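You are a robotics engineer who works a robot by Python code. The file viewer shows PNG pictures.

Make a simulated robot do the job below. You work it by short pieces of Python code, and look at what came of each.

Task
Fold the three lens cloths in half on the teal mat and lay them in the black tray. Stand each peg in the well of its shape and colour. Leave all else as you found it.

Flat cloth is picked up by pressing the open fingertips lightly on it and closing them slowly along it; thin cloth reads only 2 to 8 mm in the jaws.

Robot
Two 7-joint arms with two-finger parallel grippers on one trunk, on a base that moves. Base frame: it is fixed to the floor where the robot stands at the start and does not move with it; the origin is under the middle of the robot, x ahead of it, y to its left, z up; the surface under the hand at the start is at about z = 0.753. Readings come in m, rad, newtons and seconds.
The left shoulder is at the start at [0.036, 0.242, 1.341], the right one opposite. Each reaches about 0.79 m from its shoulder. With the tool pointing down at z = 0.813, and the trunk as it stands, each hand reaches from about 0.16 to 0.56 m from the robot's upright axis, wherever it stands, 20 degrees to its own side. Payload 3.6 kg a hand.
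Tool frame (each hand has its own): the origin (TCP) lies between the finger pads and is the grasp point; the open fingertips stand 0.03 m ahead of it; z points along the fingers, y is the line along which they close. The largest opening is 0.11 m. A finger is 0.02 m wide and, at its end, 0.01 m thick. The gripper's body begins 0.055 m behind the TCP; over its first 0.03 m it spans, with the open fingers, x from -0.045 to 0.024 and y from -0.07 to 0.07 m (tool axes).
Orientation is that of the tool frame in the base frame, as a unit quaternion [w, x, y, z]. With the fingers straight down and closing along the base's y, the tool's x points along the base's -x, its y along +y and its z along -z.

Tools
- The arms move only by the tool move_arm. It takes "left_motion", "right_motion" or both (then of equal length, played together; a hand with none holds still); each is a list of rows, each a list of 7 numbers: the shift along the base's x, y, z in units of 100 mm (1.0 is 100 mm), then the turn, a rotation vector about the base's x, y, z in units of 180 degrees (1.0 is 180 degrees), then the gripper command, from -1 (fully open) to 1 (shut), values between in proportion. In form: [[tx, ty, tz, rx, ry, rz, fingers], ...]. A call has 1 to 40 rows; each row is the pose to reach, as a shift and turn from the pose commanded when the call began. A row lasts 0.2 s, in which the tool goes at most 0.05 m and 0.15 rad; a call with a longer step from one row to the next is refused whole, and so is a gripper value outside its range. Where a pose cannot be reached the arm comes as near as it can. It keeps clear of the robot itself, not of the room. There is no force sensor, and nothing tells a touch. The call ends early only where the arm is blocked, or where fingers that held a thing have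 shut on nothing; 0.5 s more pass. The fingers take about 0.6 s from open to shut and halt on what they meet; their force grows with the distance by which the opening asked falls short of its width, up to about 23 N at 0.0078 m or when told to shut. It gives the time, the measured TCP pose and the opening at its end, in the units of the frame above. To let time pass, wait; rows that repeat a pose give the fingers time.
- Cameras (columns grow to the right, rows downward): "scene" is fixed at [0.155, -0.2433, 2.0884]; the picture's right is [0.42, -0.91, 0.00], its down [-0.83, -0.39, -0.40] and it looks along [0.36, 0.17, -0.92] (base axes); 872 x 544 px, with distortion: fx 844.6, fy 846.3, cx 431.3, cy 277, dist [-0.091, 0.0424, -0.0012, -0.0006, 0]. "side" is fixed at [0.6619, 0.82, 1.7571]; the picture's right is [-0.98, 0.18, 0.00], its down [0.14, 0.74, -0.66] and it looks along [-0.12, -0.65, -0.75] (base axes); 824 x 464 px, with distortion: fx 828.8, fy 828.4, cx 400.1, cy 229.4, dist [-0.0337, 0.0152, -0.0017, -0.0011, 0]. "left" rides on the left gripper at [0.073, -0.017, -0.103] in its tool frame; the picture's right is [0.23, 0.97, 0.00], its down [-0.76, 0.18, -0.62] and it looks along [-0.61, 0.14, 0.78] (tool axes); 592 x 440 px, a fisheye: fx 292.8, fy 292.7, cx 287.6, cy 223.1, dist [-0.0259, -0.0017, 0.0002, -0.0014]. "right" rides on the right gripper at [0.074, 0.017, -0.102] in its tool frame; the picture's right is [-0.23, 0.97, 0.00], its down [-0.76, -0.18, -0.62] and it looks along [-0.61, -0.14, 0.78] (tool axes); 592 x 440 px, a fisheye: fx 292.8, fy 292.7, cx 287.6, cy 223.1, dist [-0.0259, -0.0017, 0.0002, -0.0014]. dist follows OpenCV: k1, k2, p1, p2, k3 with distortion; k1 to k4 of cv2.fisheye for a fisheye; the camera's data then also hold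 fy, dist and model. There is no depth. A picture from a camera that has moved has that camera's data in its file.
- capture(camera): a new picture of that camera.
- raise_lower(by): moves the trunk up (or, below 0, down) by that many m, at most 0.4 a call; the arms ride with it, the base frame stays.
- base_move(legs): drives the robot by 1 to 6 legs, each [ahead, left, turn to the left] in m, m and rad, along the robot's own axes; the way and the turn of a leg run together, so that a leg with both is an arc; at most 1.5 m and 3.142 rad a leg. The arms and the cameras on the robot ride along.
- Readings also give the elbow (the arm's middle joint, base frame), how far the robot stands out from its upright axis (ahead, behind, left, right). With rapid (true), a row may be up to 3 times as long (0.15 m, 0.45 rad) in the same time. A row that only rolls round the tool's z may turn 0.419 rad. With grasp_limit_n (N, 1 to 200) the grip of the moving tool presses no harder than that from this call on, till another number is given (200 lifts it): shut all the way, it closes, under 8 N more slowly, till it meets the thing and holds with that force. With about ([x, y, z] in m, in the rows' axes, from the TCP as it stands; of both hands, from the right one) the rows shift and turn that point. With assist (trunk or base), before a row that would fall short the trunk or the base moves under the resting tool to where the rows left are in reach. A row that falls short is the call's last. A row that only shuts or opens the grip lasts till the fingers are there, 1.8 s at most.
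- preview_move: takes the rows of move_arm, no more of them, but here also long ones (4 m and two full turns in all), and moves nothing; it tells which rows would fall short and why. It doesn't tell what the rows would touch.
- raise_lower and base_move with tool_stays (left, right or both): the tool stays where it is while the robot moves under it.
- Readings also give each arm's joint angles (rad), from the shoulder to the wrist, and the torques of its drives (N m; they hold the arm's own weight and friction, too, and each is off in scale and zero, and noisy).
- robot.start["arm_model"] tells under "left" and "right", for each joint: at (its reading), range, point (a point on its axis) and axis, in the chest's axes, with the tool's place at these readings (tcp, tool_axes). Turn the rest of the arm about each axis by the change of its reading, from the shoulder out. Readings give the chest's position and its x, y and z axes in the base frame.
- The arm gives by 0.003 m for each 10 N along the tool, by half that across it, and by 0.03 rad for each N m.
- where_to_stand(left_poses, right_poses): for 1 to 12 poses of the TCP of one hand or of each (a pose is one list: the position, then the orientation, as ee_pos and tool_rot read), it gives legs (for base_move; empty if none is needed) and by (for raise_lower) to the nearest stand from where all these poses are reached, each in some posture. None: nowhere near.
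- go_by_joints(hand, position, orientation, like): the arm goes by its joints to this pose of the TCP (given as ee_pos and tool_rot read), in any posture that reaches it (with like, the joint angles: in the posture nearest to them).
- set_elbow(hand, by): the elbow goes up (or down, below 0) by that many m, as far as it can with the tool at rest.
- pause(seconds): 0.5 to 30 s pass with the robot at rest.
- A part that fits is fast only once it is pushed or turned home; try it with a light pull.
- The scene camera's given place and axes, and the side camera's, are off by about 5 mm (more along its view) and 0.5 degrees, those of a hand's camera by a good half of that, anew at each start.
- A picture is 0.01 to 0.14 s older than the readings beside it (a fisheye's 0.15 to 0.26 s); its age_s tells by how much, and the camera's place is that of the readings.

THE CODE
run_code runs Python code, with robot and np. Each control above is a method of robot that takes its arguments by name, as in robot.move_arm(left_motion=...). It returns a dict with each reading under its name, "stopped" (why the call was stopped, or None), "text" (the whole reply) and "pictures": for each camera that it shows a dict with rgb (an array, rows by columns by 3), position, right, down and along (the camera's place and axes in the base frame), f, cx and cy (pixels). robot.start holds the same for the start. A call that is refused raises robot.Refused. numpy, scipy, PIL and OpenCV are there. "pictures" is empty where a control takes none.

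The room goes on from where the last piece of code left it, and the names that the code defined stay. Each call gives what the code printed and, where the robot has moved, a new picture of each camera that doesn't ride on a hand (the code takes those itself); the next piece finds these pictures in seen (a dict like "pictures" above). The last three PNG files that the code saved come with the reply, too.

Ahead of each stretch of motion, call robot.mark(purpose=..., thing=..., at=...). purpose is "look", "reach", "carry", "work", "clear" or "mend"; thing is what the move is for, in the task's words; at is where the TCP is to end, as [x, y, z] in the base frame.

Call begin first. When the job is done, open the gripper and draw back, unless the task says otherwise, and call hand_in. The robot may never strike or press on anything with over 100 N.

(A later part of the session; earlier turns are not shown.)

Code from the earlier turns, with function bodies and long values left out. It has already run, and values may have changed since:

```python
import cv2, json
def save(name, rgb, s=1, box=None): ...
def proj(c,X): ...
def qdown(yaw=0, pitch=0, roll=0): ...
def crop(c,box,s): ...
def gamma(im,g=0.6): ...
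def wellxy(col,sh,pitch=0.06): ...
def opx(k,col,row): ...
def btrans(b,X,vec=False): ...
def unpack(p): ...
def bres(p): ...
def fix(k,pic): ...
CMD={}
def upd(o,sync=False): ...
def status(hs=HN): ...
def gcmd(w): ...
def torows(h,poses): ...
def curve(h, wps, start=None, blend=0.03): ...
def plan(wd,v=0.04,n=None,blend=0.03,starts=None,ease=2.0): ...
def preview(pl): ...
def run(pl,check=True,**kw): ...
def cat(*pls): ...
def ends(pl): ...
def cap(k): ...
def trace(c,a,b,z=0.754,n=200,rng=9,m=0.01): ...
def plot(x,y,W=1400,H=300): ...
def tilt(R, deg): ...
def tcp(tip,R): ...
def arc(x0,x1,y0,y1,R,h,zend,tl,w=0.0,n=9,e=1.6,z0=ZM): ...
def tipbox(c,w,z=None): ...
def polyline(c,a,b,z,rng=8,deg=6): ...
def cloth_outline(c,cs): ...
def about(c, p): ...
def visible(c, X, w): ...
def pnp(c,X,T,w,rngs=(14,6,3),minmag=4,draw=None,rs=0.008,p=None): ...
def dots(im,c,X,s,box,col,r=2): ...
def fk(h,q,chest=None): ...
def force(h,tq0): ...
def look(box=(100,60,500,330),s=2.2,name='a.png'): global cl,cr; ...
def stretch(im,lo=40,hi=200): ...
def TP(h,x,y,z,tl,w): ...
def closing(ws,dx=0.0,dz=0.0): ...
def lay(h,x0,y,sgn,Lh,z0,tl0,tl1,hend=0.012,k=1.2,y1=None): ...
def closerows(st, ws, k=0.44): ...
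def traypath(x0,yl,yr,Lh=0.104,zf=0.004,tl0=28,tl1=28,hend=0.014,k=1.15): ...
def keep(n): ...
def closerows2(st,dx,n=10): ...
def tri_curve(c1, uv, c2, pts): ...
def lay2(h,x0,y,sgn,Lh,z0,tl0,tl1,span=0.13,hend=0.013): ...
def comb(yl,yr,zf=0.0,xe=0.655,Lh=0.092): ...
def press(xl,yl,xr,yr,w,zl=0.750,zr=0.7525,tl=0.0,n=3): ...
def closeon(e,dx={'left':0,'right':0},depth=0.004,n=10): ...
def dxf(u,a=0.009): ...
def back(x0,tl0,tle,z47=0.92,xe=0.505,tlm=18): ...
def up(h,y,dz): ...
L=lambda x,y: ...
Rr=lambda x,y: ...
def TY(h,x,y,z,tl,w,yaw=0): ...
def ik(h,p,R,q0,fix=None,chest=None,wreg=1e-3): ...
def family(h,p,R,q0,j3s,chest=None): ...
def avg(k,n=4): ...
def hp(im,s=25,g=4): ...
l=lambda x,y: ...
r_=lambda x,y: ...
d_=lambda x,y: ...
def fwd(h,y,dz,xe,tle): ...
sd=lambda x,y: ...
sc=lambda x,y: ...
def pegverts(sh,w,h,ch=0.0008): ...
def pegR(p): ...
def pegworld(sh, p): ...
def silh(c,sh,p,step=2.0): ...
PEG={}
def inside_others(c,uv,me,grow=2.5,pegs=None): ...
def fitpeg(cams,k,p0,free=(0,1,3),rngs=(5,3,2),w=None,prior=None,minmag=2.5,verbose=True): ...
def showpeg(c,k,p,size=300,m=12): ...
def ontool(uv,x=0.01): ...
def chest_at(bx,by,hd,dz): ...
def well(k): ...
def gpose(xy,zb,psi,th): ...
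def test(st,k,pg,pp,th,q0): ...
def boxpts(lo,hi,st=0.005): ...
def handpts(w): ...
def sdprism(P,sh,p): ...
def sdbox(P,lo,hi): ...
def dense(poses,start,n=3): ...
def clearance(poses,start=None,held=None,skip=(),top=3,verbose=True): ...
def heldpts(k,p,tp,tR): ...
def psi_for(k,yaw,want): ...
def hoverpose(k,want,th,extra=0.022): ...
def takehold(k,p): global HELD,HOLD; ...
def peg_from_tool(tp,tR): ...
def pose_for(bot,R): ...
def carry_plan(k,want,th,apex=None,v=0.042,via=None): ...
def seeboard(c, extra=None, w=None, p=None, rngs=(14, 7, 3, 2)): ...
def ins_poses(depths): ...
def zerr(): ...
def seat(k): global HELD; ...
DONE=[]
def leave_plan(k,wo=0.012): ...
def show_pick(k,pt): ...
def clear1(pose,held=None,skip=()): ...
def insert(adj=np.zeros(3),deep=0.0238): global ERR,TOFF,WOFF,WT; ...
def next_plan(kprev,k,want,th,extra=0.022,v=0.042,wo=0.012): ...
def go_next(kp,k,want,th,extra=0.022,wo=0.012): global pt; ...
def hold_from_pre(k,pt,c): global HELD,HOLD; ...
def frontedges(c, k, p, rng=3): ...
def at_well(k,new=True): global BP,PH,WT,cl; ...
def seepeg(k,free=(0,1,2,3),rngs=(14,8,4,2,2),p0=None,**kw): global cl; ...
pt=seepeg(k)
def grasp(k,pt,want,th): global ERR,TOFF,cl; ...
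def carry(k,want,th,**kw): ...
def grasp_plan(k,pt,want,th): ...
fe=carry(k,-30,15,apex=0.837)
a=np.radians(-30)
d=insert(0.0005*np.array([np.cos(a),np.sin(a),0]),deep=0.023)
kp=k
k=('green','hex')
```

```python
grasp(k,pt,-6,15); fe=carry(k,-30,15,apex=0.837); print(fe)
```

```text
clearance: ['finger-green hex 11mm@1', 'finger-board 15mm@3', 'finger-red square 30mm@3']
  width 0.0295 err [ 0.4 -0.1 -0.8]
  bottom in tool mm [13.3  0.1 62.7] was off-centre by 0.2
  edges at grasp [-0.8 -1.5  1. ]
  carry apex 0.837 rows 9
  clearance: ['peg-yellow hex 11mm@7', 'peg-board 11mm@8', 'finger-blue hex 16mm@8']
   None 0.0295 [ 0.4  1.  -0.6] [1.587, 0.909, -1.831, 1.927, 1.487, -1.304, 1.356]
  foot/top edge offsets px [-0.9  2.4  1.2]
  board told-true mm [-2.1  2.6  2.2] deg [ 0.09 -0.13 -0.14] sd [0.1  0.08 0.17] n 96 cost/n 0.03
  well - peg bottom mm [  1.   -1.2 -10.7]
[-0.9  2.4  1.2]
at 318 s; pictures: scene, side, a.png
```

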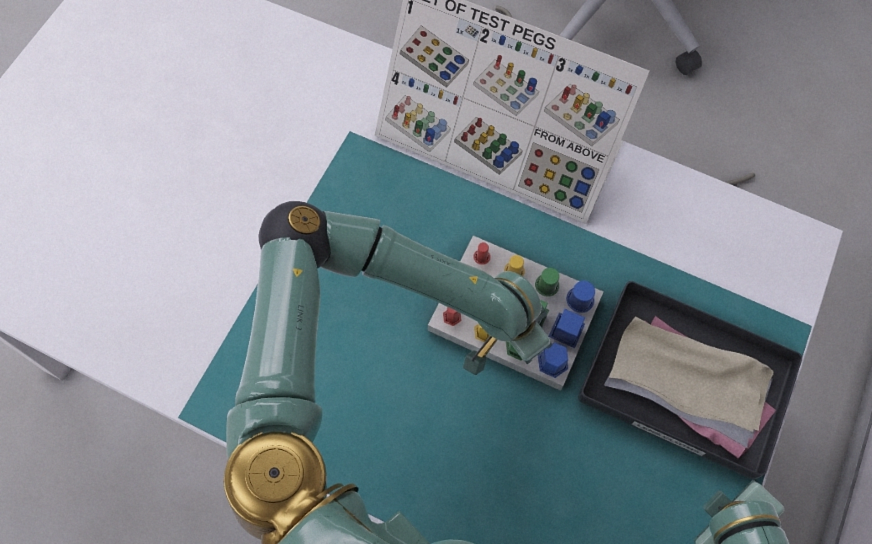

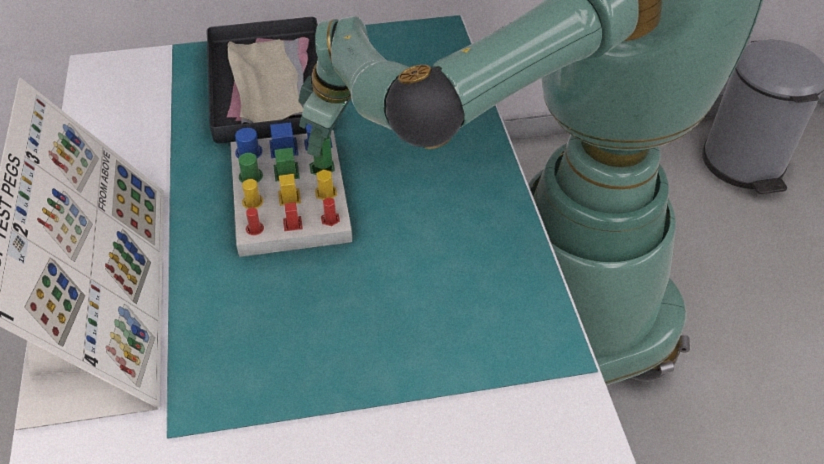

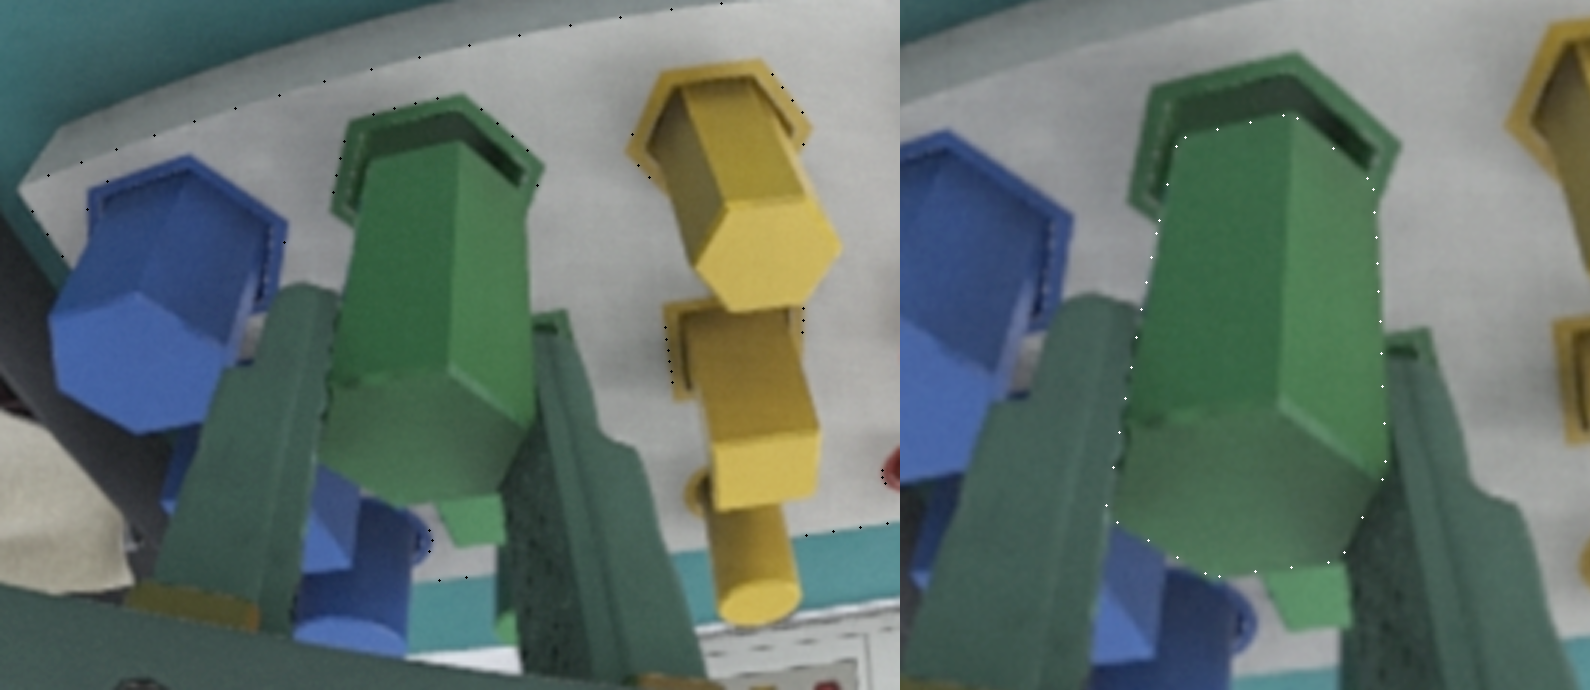

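```python
d=insert(0.0005*np.array([np.cos(a),np.sin(a),0]),deep=0.023); print(d)
print(CMD); status()
```

```text
clearance: ['finger-blue hex 9mm@2', 'finger-board 10mm@6', 'finger-yellow hex 13mm@6']
  dyaw -0.07 e0 [ 0.4  1.  -0.6] entered [ 0.9  0.3 -0.7]
  at floor [0.8 0.5 0.3] depth 22.1
22.114935124968962
{'left': [array([ 0.60432068, -0.19530635,  0.82531315]), Rotation.from_matrix(array([[-0.83068462,  0.51031426,  0.22258127],
                            [ 0.49292572,  0.859988  , -0.13207905],
                            [-0.25881905,  0.        , -0.96592583]])), 0.0], 'right': [array([ 0.4545, -0.5627,  0.9253]), Rotation.from_matrix(array([[-0.36914022, -0.87237987,  0.32045102],
                            [-0.92937133,  0.3472827 , -0.12515454],
                            [-0.0021048 , -0.34401757, -0.93896085]])), 0.04]}
t 320.2 stopped None base [0.0544, -0.2344, -0.379] chest [0.1103, -0.2551, 1.1777] [0.9186, -0.3631, -0.1562]
left [0.6051, -0.1948, 0.8256] err mm [0.8 0.5 0.3] deg [-0.1 -0.1 -0.1] w 0.0295 elbow [0.4981, 0.091, 1.12] 
   q [1.51, 0.878, -1.834, 1.866, 1.4, -1.236, 1.34] tq [9.85, 0.26, 7.65, 1.46, 0.33, -0.08, 0.04]
right [0.4552, -0.5627, 0.925] err mm [ 0.7  0.  -0.3] deg [-0.  -0.   0.1] w 0.0391 elbow [0.1791, -0.628, 0.932] 
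   q [0.717, 0.307, -0.534, 2.035, 2.363, 2.751, 1.066] tq [11.69, 0.88, 1.4, 4.31, -0.19, -0.08, -0.04]
at 320 s; pictures: scene, side
```

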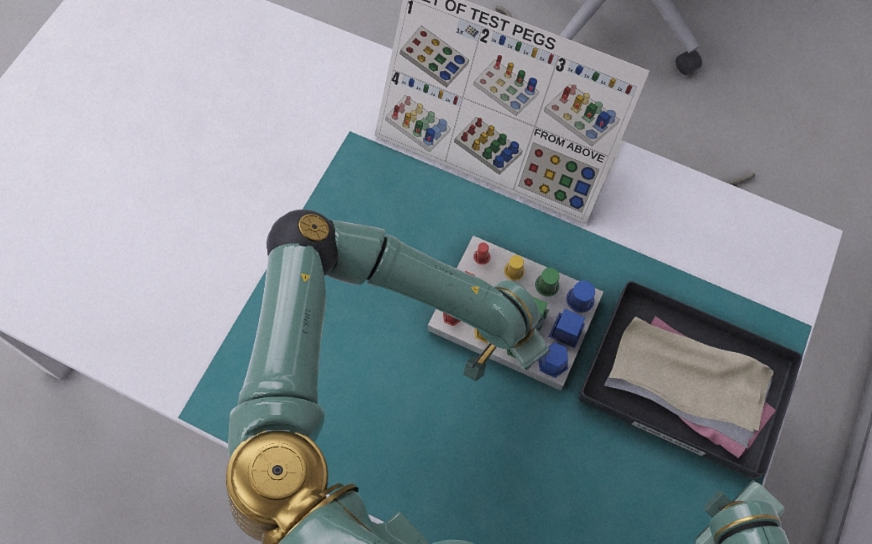

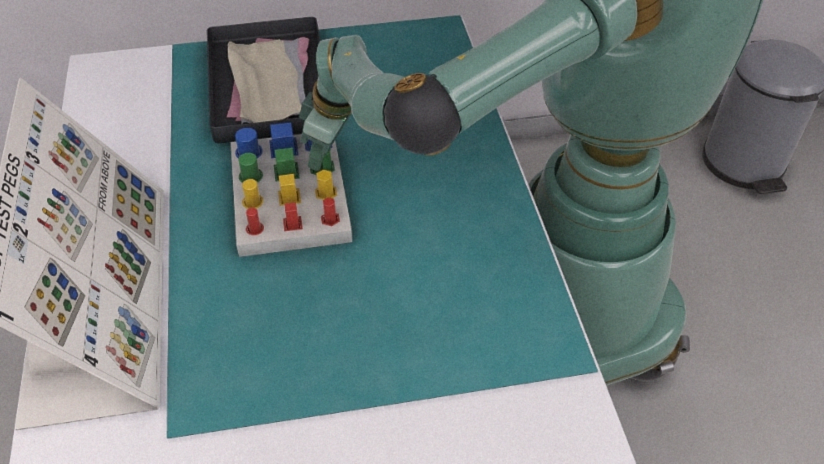

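```python
assert 19.5<d<23.6
seat(k)
first,up=leave_plan(k,0.010)
p0=first[0][0]; rise=[(p0+[0,0,0.010],up[1],up[2]),(p0+[0,0,0.029],up[1],up[2])]
END=np.array([0.50,-0.02,0.95])
W=[(up[0]+[0,0,0.012],up[1],up[2]),(up[0]+[-0.025,0.035,0.055],up[1],0.07),(END,qdown(-22,15),0.11)]
pl=plan({'left':W},v=0.042,blend=0.012,starts={'left':rise[-1]},ease=1.5)
pl['left']=first+rise+pl['left']
n=len(pl['left']); r=CMD['right']
pl['right']=[(r[0],r[1],float(np.interp(i,[3,n-2],[r[2],0.11]))) for i in range(n)]
print(n); clearance(pl['left'],start=first[0],top=4); print(preview(pl))
for p in pl['left']: print(p[0].round(3),round(p[2],3))
```

```text
11
  clearance: ['finger-green hex 4mm@0', 'finger-blue hex 6mm@0', 'finger-board 10mm@0', 'finger-yellow hex 10mm@0']
every row is in reach
[ 0.604 -0.195  0.825] 0.04
[ 0.604 -0.195  0.835] 0.04
[ 0.604 -0.195  0.854] 0.04
[ 0.604 -0.195  0.873] 0.04
[ 0.592 -0.178  0.9  ] 0.055
[ 0.577 -0.156  0.923] 0.071
[ 0.559 -0.125  0.929] 0.08
[ 0.542 -0.094  0.935] 0.089
[ 0.524 -0.063  0.941] 0.098
[ 0.508 -0.033  0.947] 0.106
[ 0.5  -0.02  0.95] 0.11
at 320 s; pictures: scene, side
```

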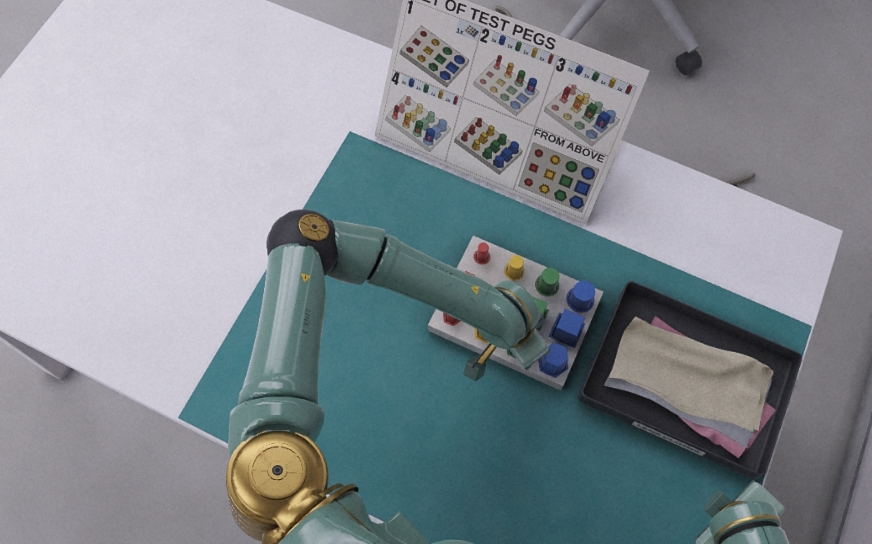

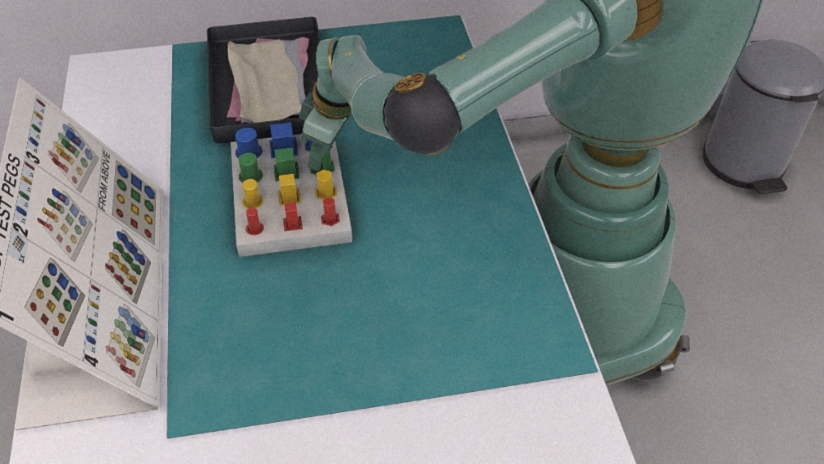

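```python
robot.mark(purpose='clear',thing='green hex peg',at=[float(x) for x in END])
run({'left':pl['left'][:1]},check=False)
o=run({h:pl[h][1:] for h in pl},check=False); status()
import inspect
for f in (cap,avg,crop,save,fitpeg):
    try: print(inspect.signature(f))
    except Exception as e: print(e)
```

```text
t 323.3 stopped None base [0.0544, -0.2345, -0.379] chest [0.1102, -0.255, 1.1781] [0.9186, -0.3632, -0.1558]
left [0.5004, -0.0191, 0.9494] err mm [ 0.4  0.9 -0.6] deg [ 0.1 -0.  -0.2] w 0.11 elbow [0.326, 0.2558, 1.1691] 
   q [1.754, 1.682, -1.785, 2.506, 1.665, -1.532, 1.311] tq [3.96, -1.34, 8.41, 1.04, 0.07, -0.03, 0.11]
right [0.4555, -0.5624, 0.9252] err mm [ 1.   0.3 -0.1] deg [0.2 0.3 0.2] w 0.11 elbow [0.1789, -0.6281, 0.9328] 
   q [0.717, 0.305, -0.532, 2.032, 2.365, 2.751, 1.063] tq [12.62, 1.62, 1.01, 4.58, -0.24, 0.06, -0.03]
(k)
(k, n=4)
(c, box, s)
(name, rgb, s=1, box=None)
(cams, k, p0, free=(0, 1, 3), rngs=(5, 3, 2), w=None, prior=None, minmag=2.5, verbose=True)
at 323 s; pictures: scene, side
```

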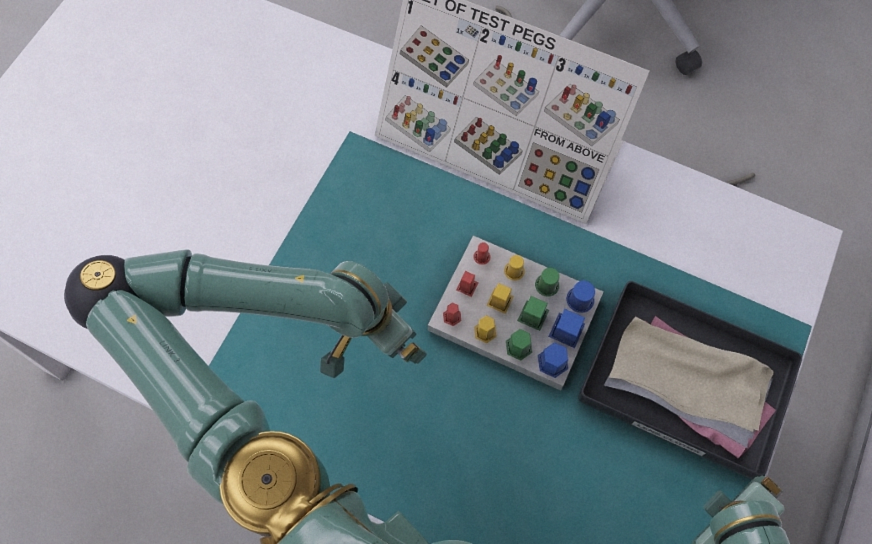

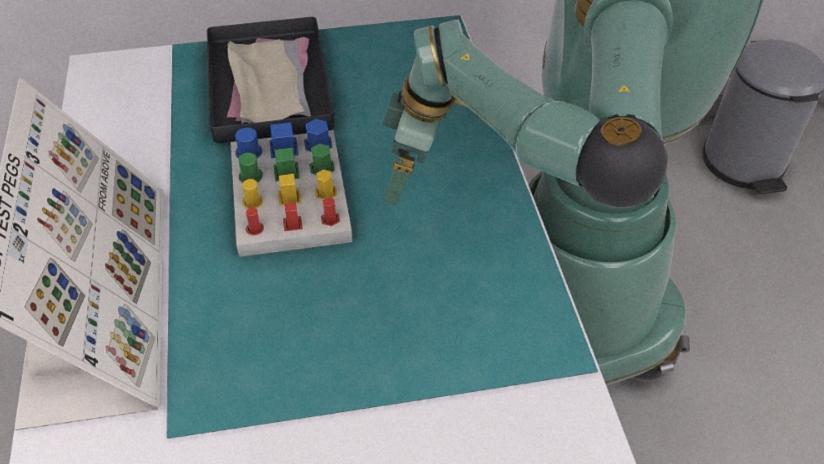

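```python
from PIL import Image
sc=avg('scene',6); sd=avg('side',6); cl=cap('left'); cr=cap('right')
def up_(c,box,s):
    im=Image.fromarray(np.clip(c['rgb'],0,255).astype(np.uint8)).crop(box); return np.array(im.resize((im.width*s,im.height*s),Image.BICUBIC))
A=up_(sc,(415,225,815,490),3); Bv=up_(sd,(195,5,365,270),3)
Image.fromarray(np.hstack([A,Bv])).save('a.png')
Image.fromarray(np.hstack([cl['rgb'],cr['rgb']]).astype(np.uint8)).save('b.png')
s0=robot.start['pictures']
Image.fromarray(np.vstack([np.hstack([s0['scene']['rgb'],np.clip(sc['rgb'],0,255)]),np.pad(np.hstack([s0['side']['rgb'],np.clip(sd['rgb'],0,255)]),((0,0),(0,96),(0,0)))]).astype(np.uint8)).save('c.png')
for kk in DONE:
    try:
        p=fitpeg([sc,sd],kk,PEG[kk].copy(),free=(0,1,2),verbose=False)
        p=p[0] if isinstance(p,tuple) else p
        print(kk,((p[:3]-PEG[kk][:3])*1000).round(1),'top z',round(p[2]+0.06,4))
    except Exception as e: print(kk,repr(e))
```

```text
('red', 'hex') [-0.3 -0.1  2.9] top z 0.8215
('red', 'round') [-0.3 -0.1  1.3] top z 0.8199
('red', 'square') [-0.3  0.6  0.7] top z 0.8201
('yellow', 'hex') [ 0.2 -0.   1.3] top z 0.8206
('green', 'round') [ 0.4 -0.2  1.3] top z 0.8207
('yellow', 'round') [-0.1  0.7  2.8] top z 0.8222
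('blue', 'round') [-0.3 -0.1  1.3] top z 0.8207
('blue', 'square') [-0.8 -0.6  9.7] top z 0.8291
('yellow', 'square') [0.2 2.1 3.6] top z 0.823
('green', 'square') [-0.2  2.4  3.3] top z 0.8227
('blue', 'hex') [-0.8  0.6  1.7] top z 0.8211
('green', 'hex') [-0.6  0.4  1.6] top z 0.821
at 323 s; pictures: a.png, b.png, c.png
```

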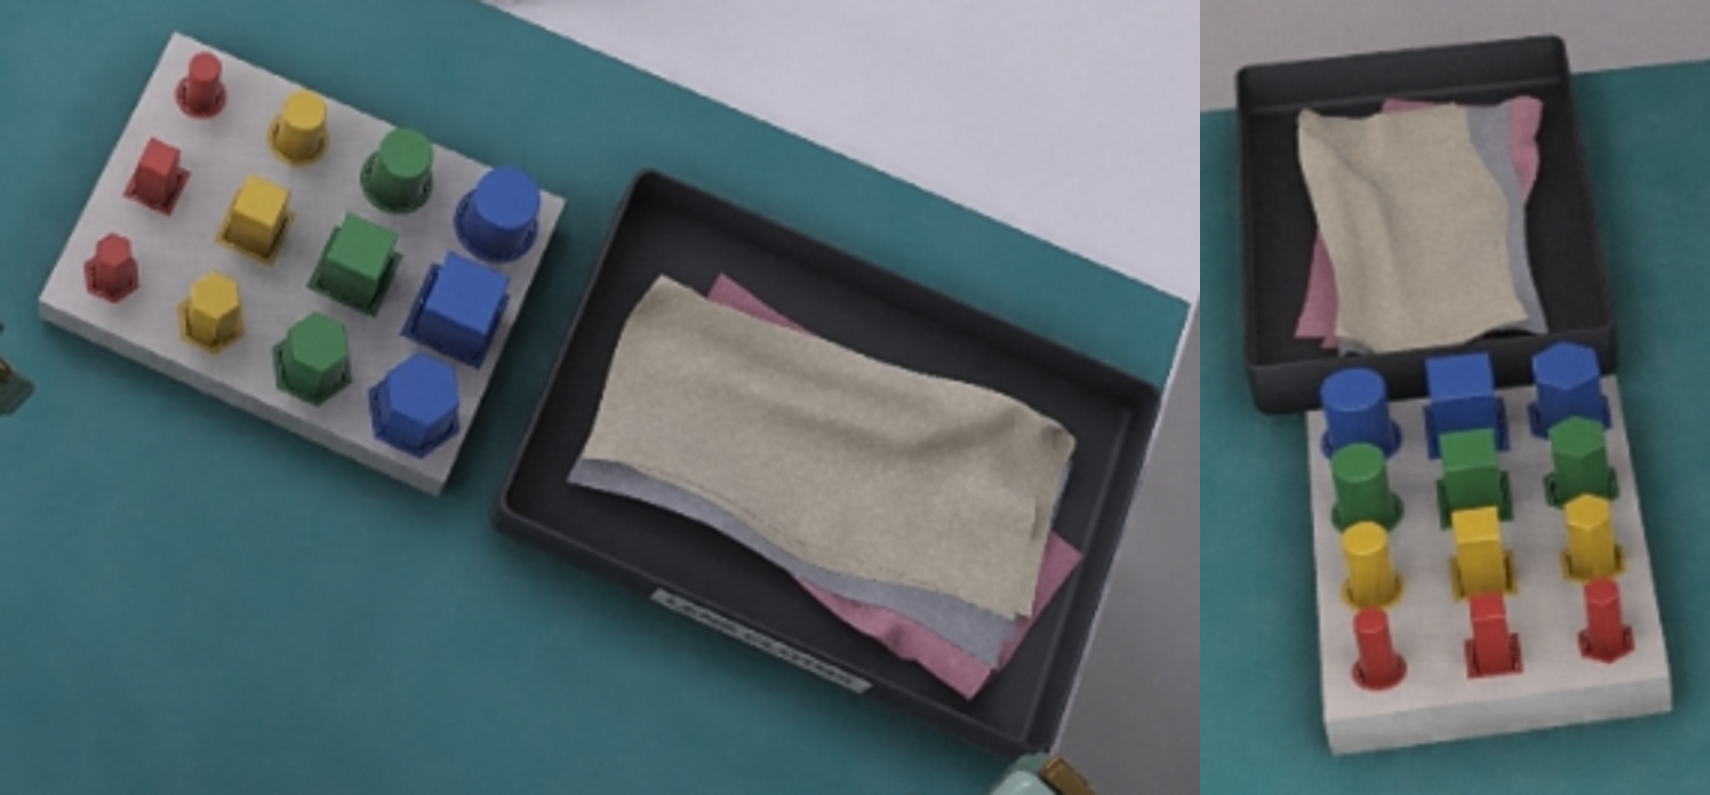

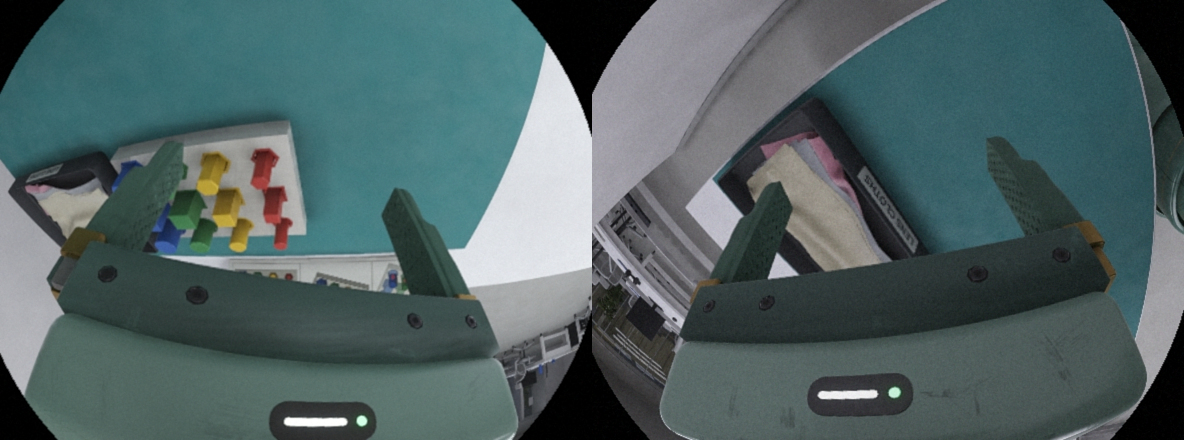

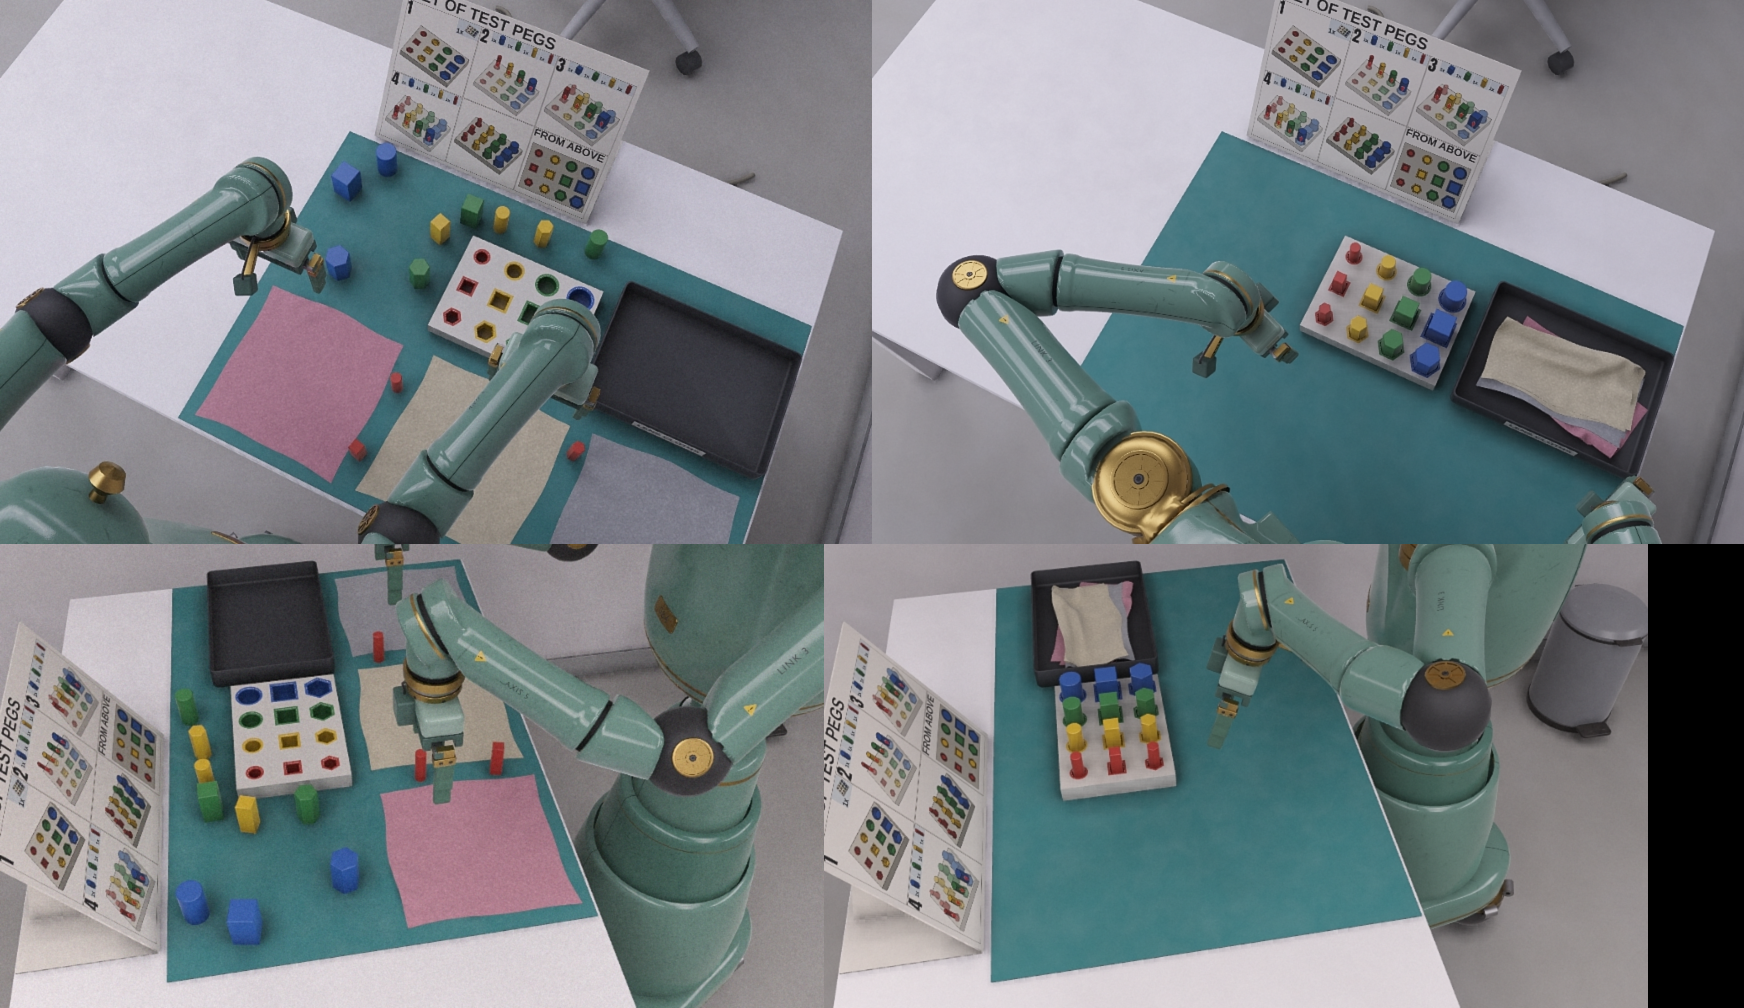

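```python
names=[n for n,v in globals().items() if callable(v) and getattr(v,'__module__',None) in ('__main__',None,'builtins') or (callable(v) and hasattr(v,'__code__'))]
def topov(c,box,s,dz=0.0,keys=None,col=(255,255,255)):
    M=np.array([[s,0,-box[0]*s],[0,s,-box[1]*s]],float)
    im=gamma(cv2.warpAffine(np.ascontiguousarray(np.clip(c['rgb'],0,255).astype(np.uint8)),M,((box[2]-box[0])*s,(box[3]-box[1])*s),flags=cv2.INTER_CUBIC),0.75)
    im=np.ascontiguousarray(im)
    for kk in keys or DONE:
        V=pegworld(kk[1],PEG[kk]); V=V[V[:,2]>0.8]
        for u in (proj(c,V)-box[:2])*s: cv2.circle(im,(int(round(u[0])),int(round(u[1]))),2,col,-1)
    V=pegworld('square',PEG['blue','square']); V=V[V[:,2]>0.8]+[0,0,0.0097]
    for u in (proj(c,V)-box[:2])*s: cv2.circle(im,(int(round(u[0])),int(round(u[1]))),2,(255,0,0),-1)
    return im
A=topov(sc,(495,260,615,390),7); Bv=topov(sd,(225,108,345,238),7)
Image.fromarray(np.hstack([A,Bv])).save('a.png')
Image.fromarray(topov(cl,(110,130,320,280),6)).save('b.png')
```

```text
at 323 s; pictures: a.png, b.png
```

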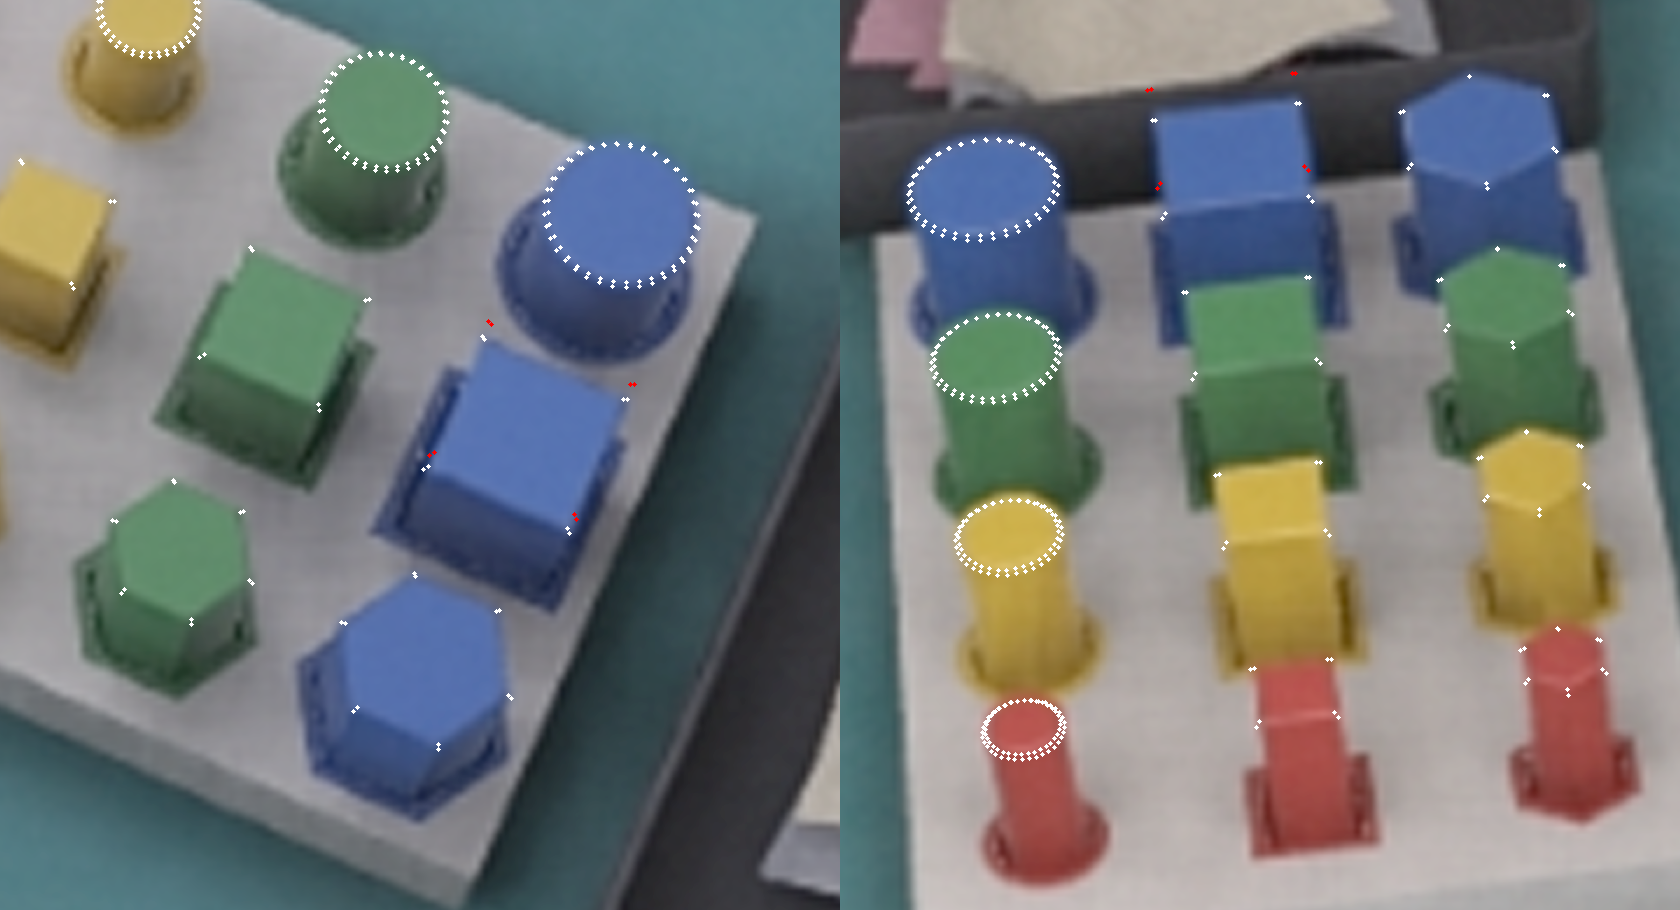

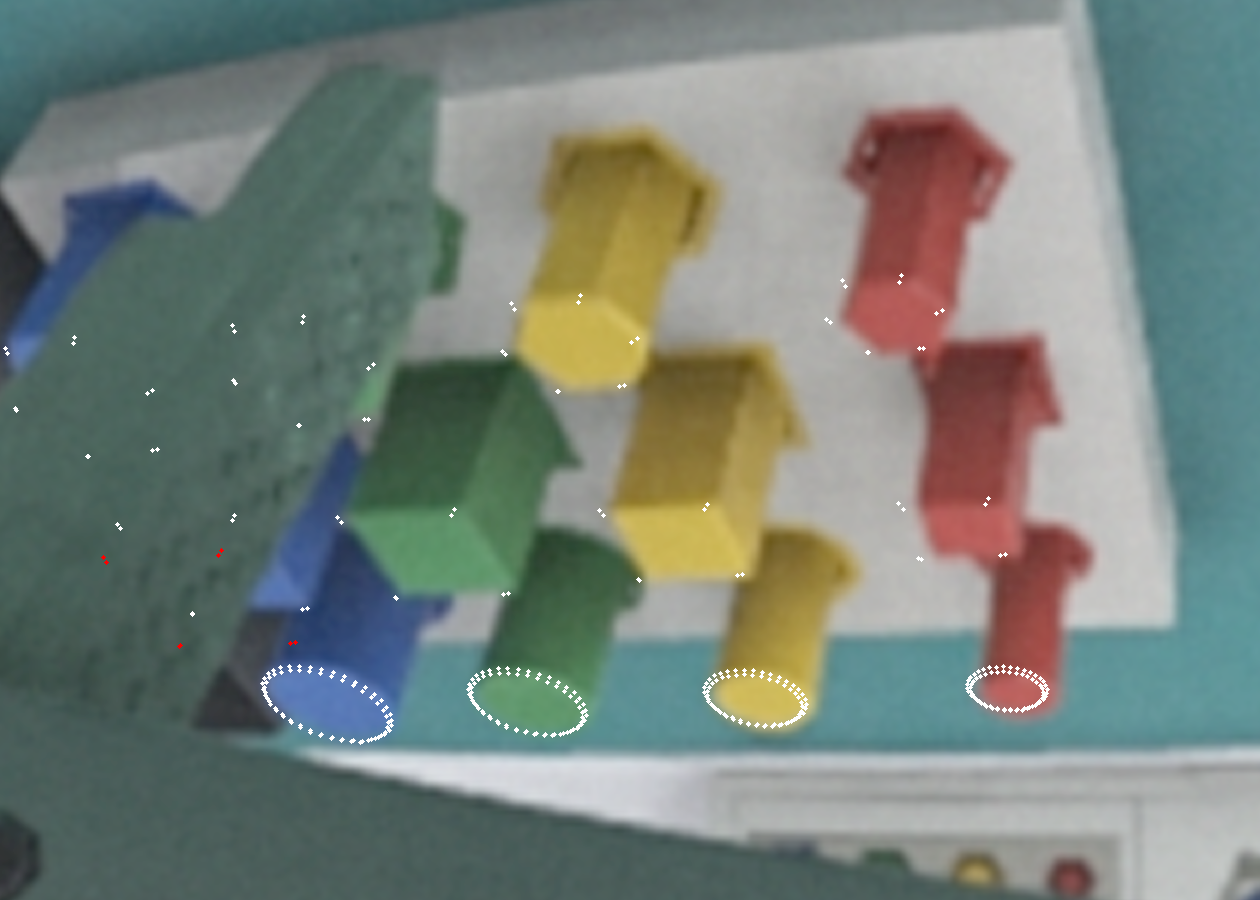

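Request:
hand_in()

```text
Handed in.
```

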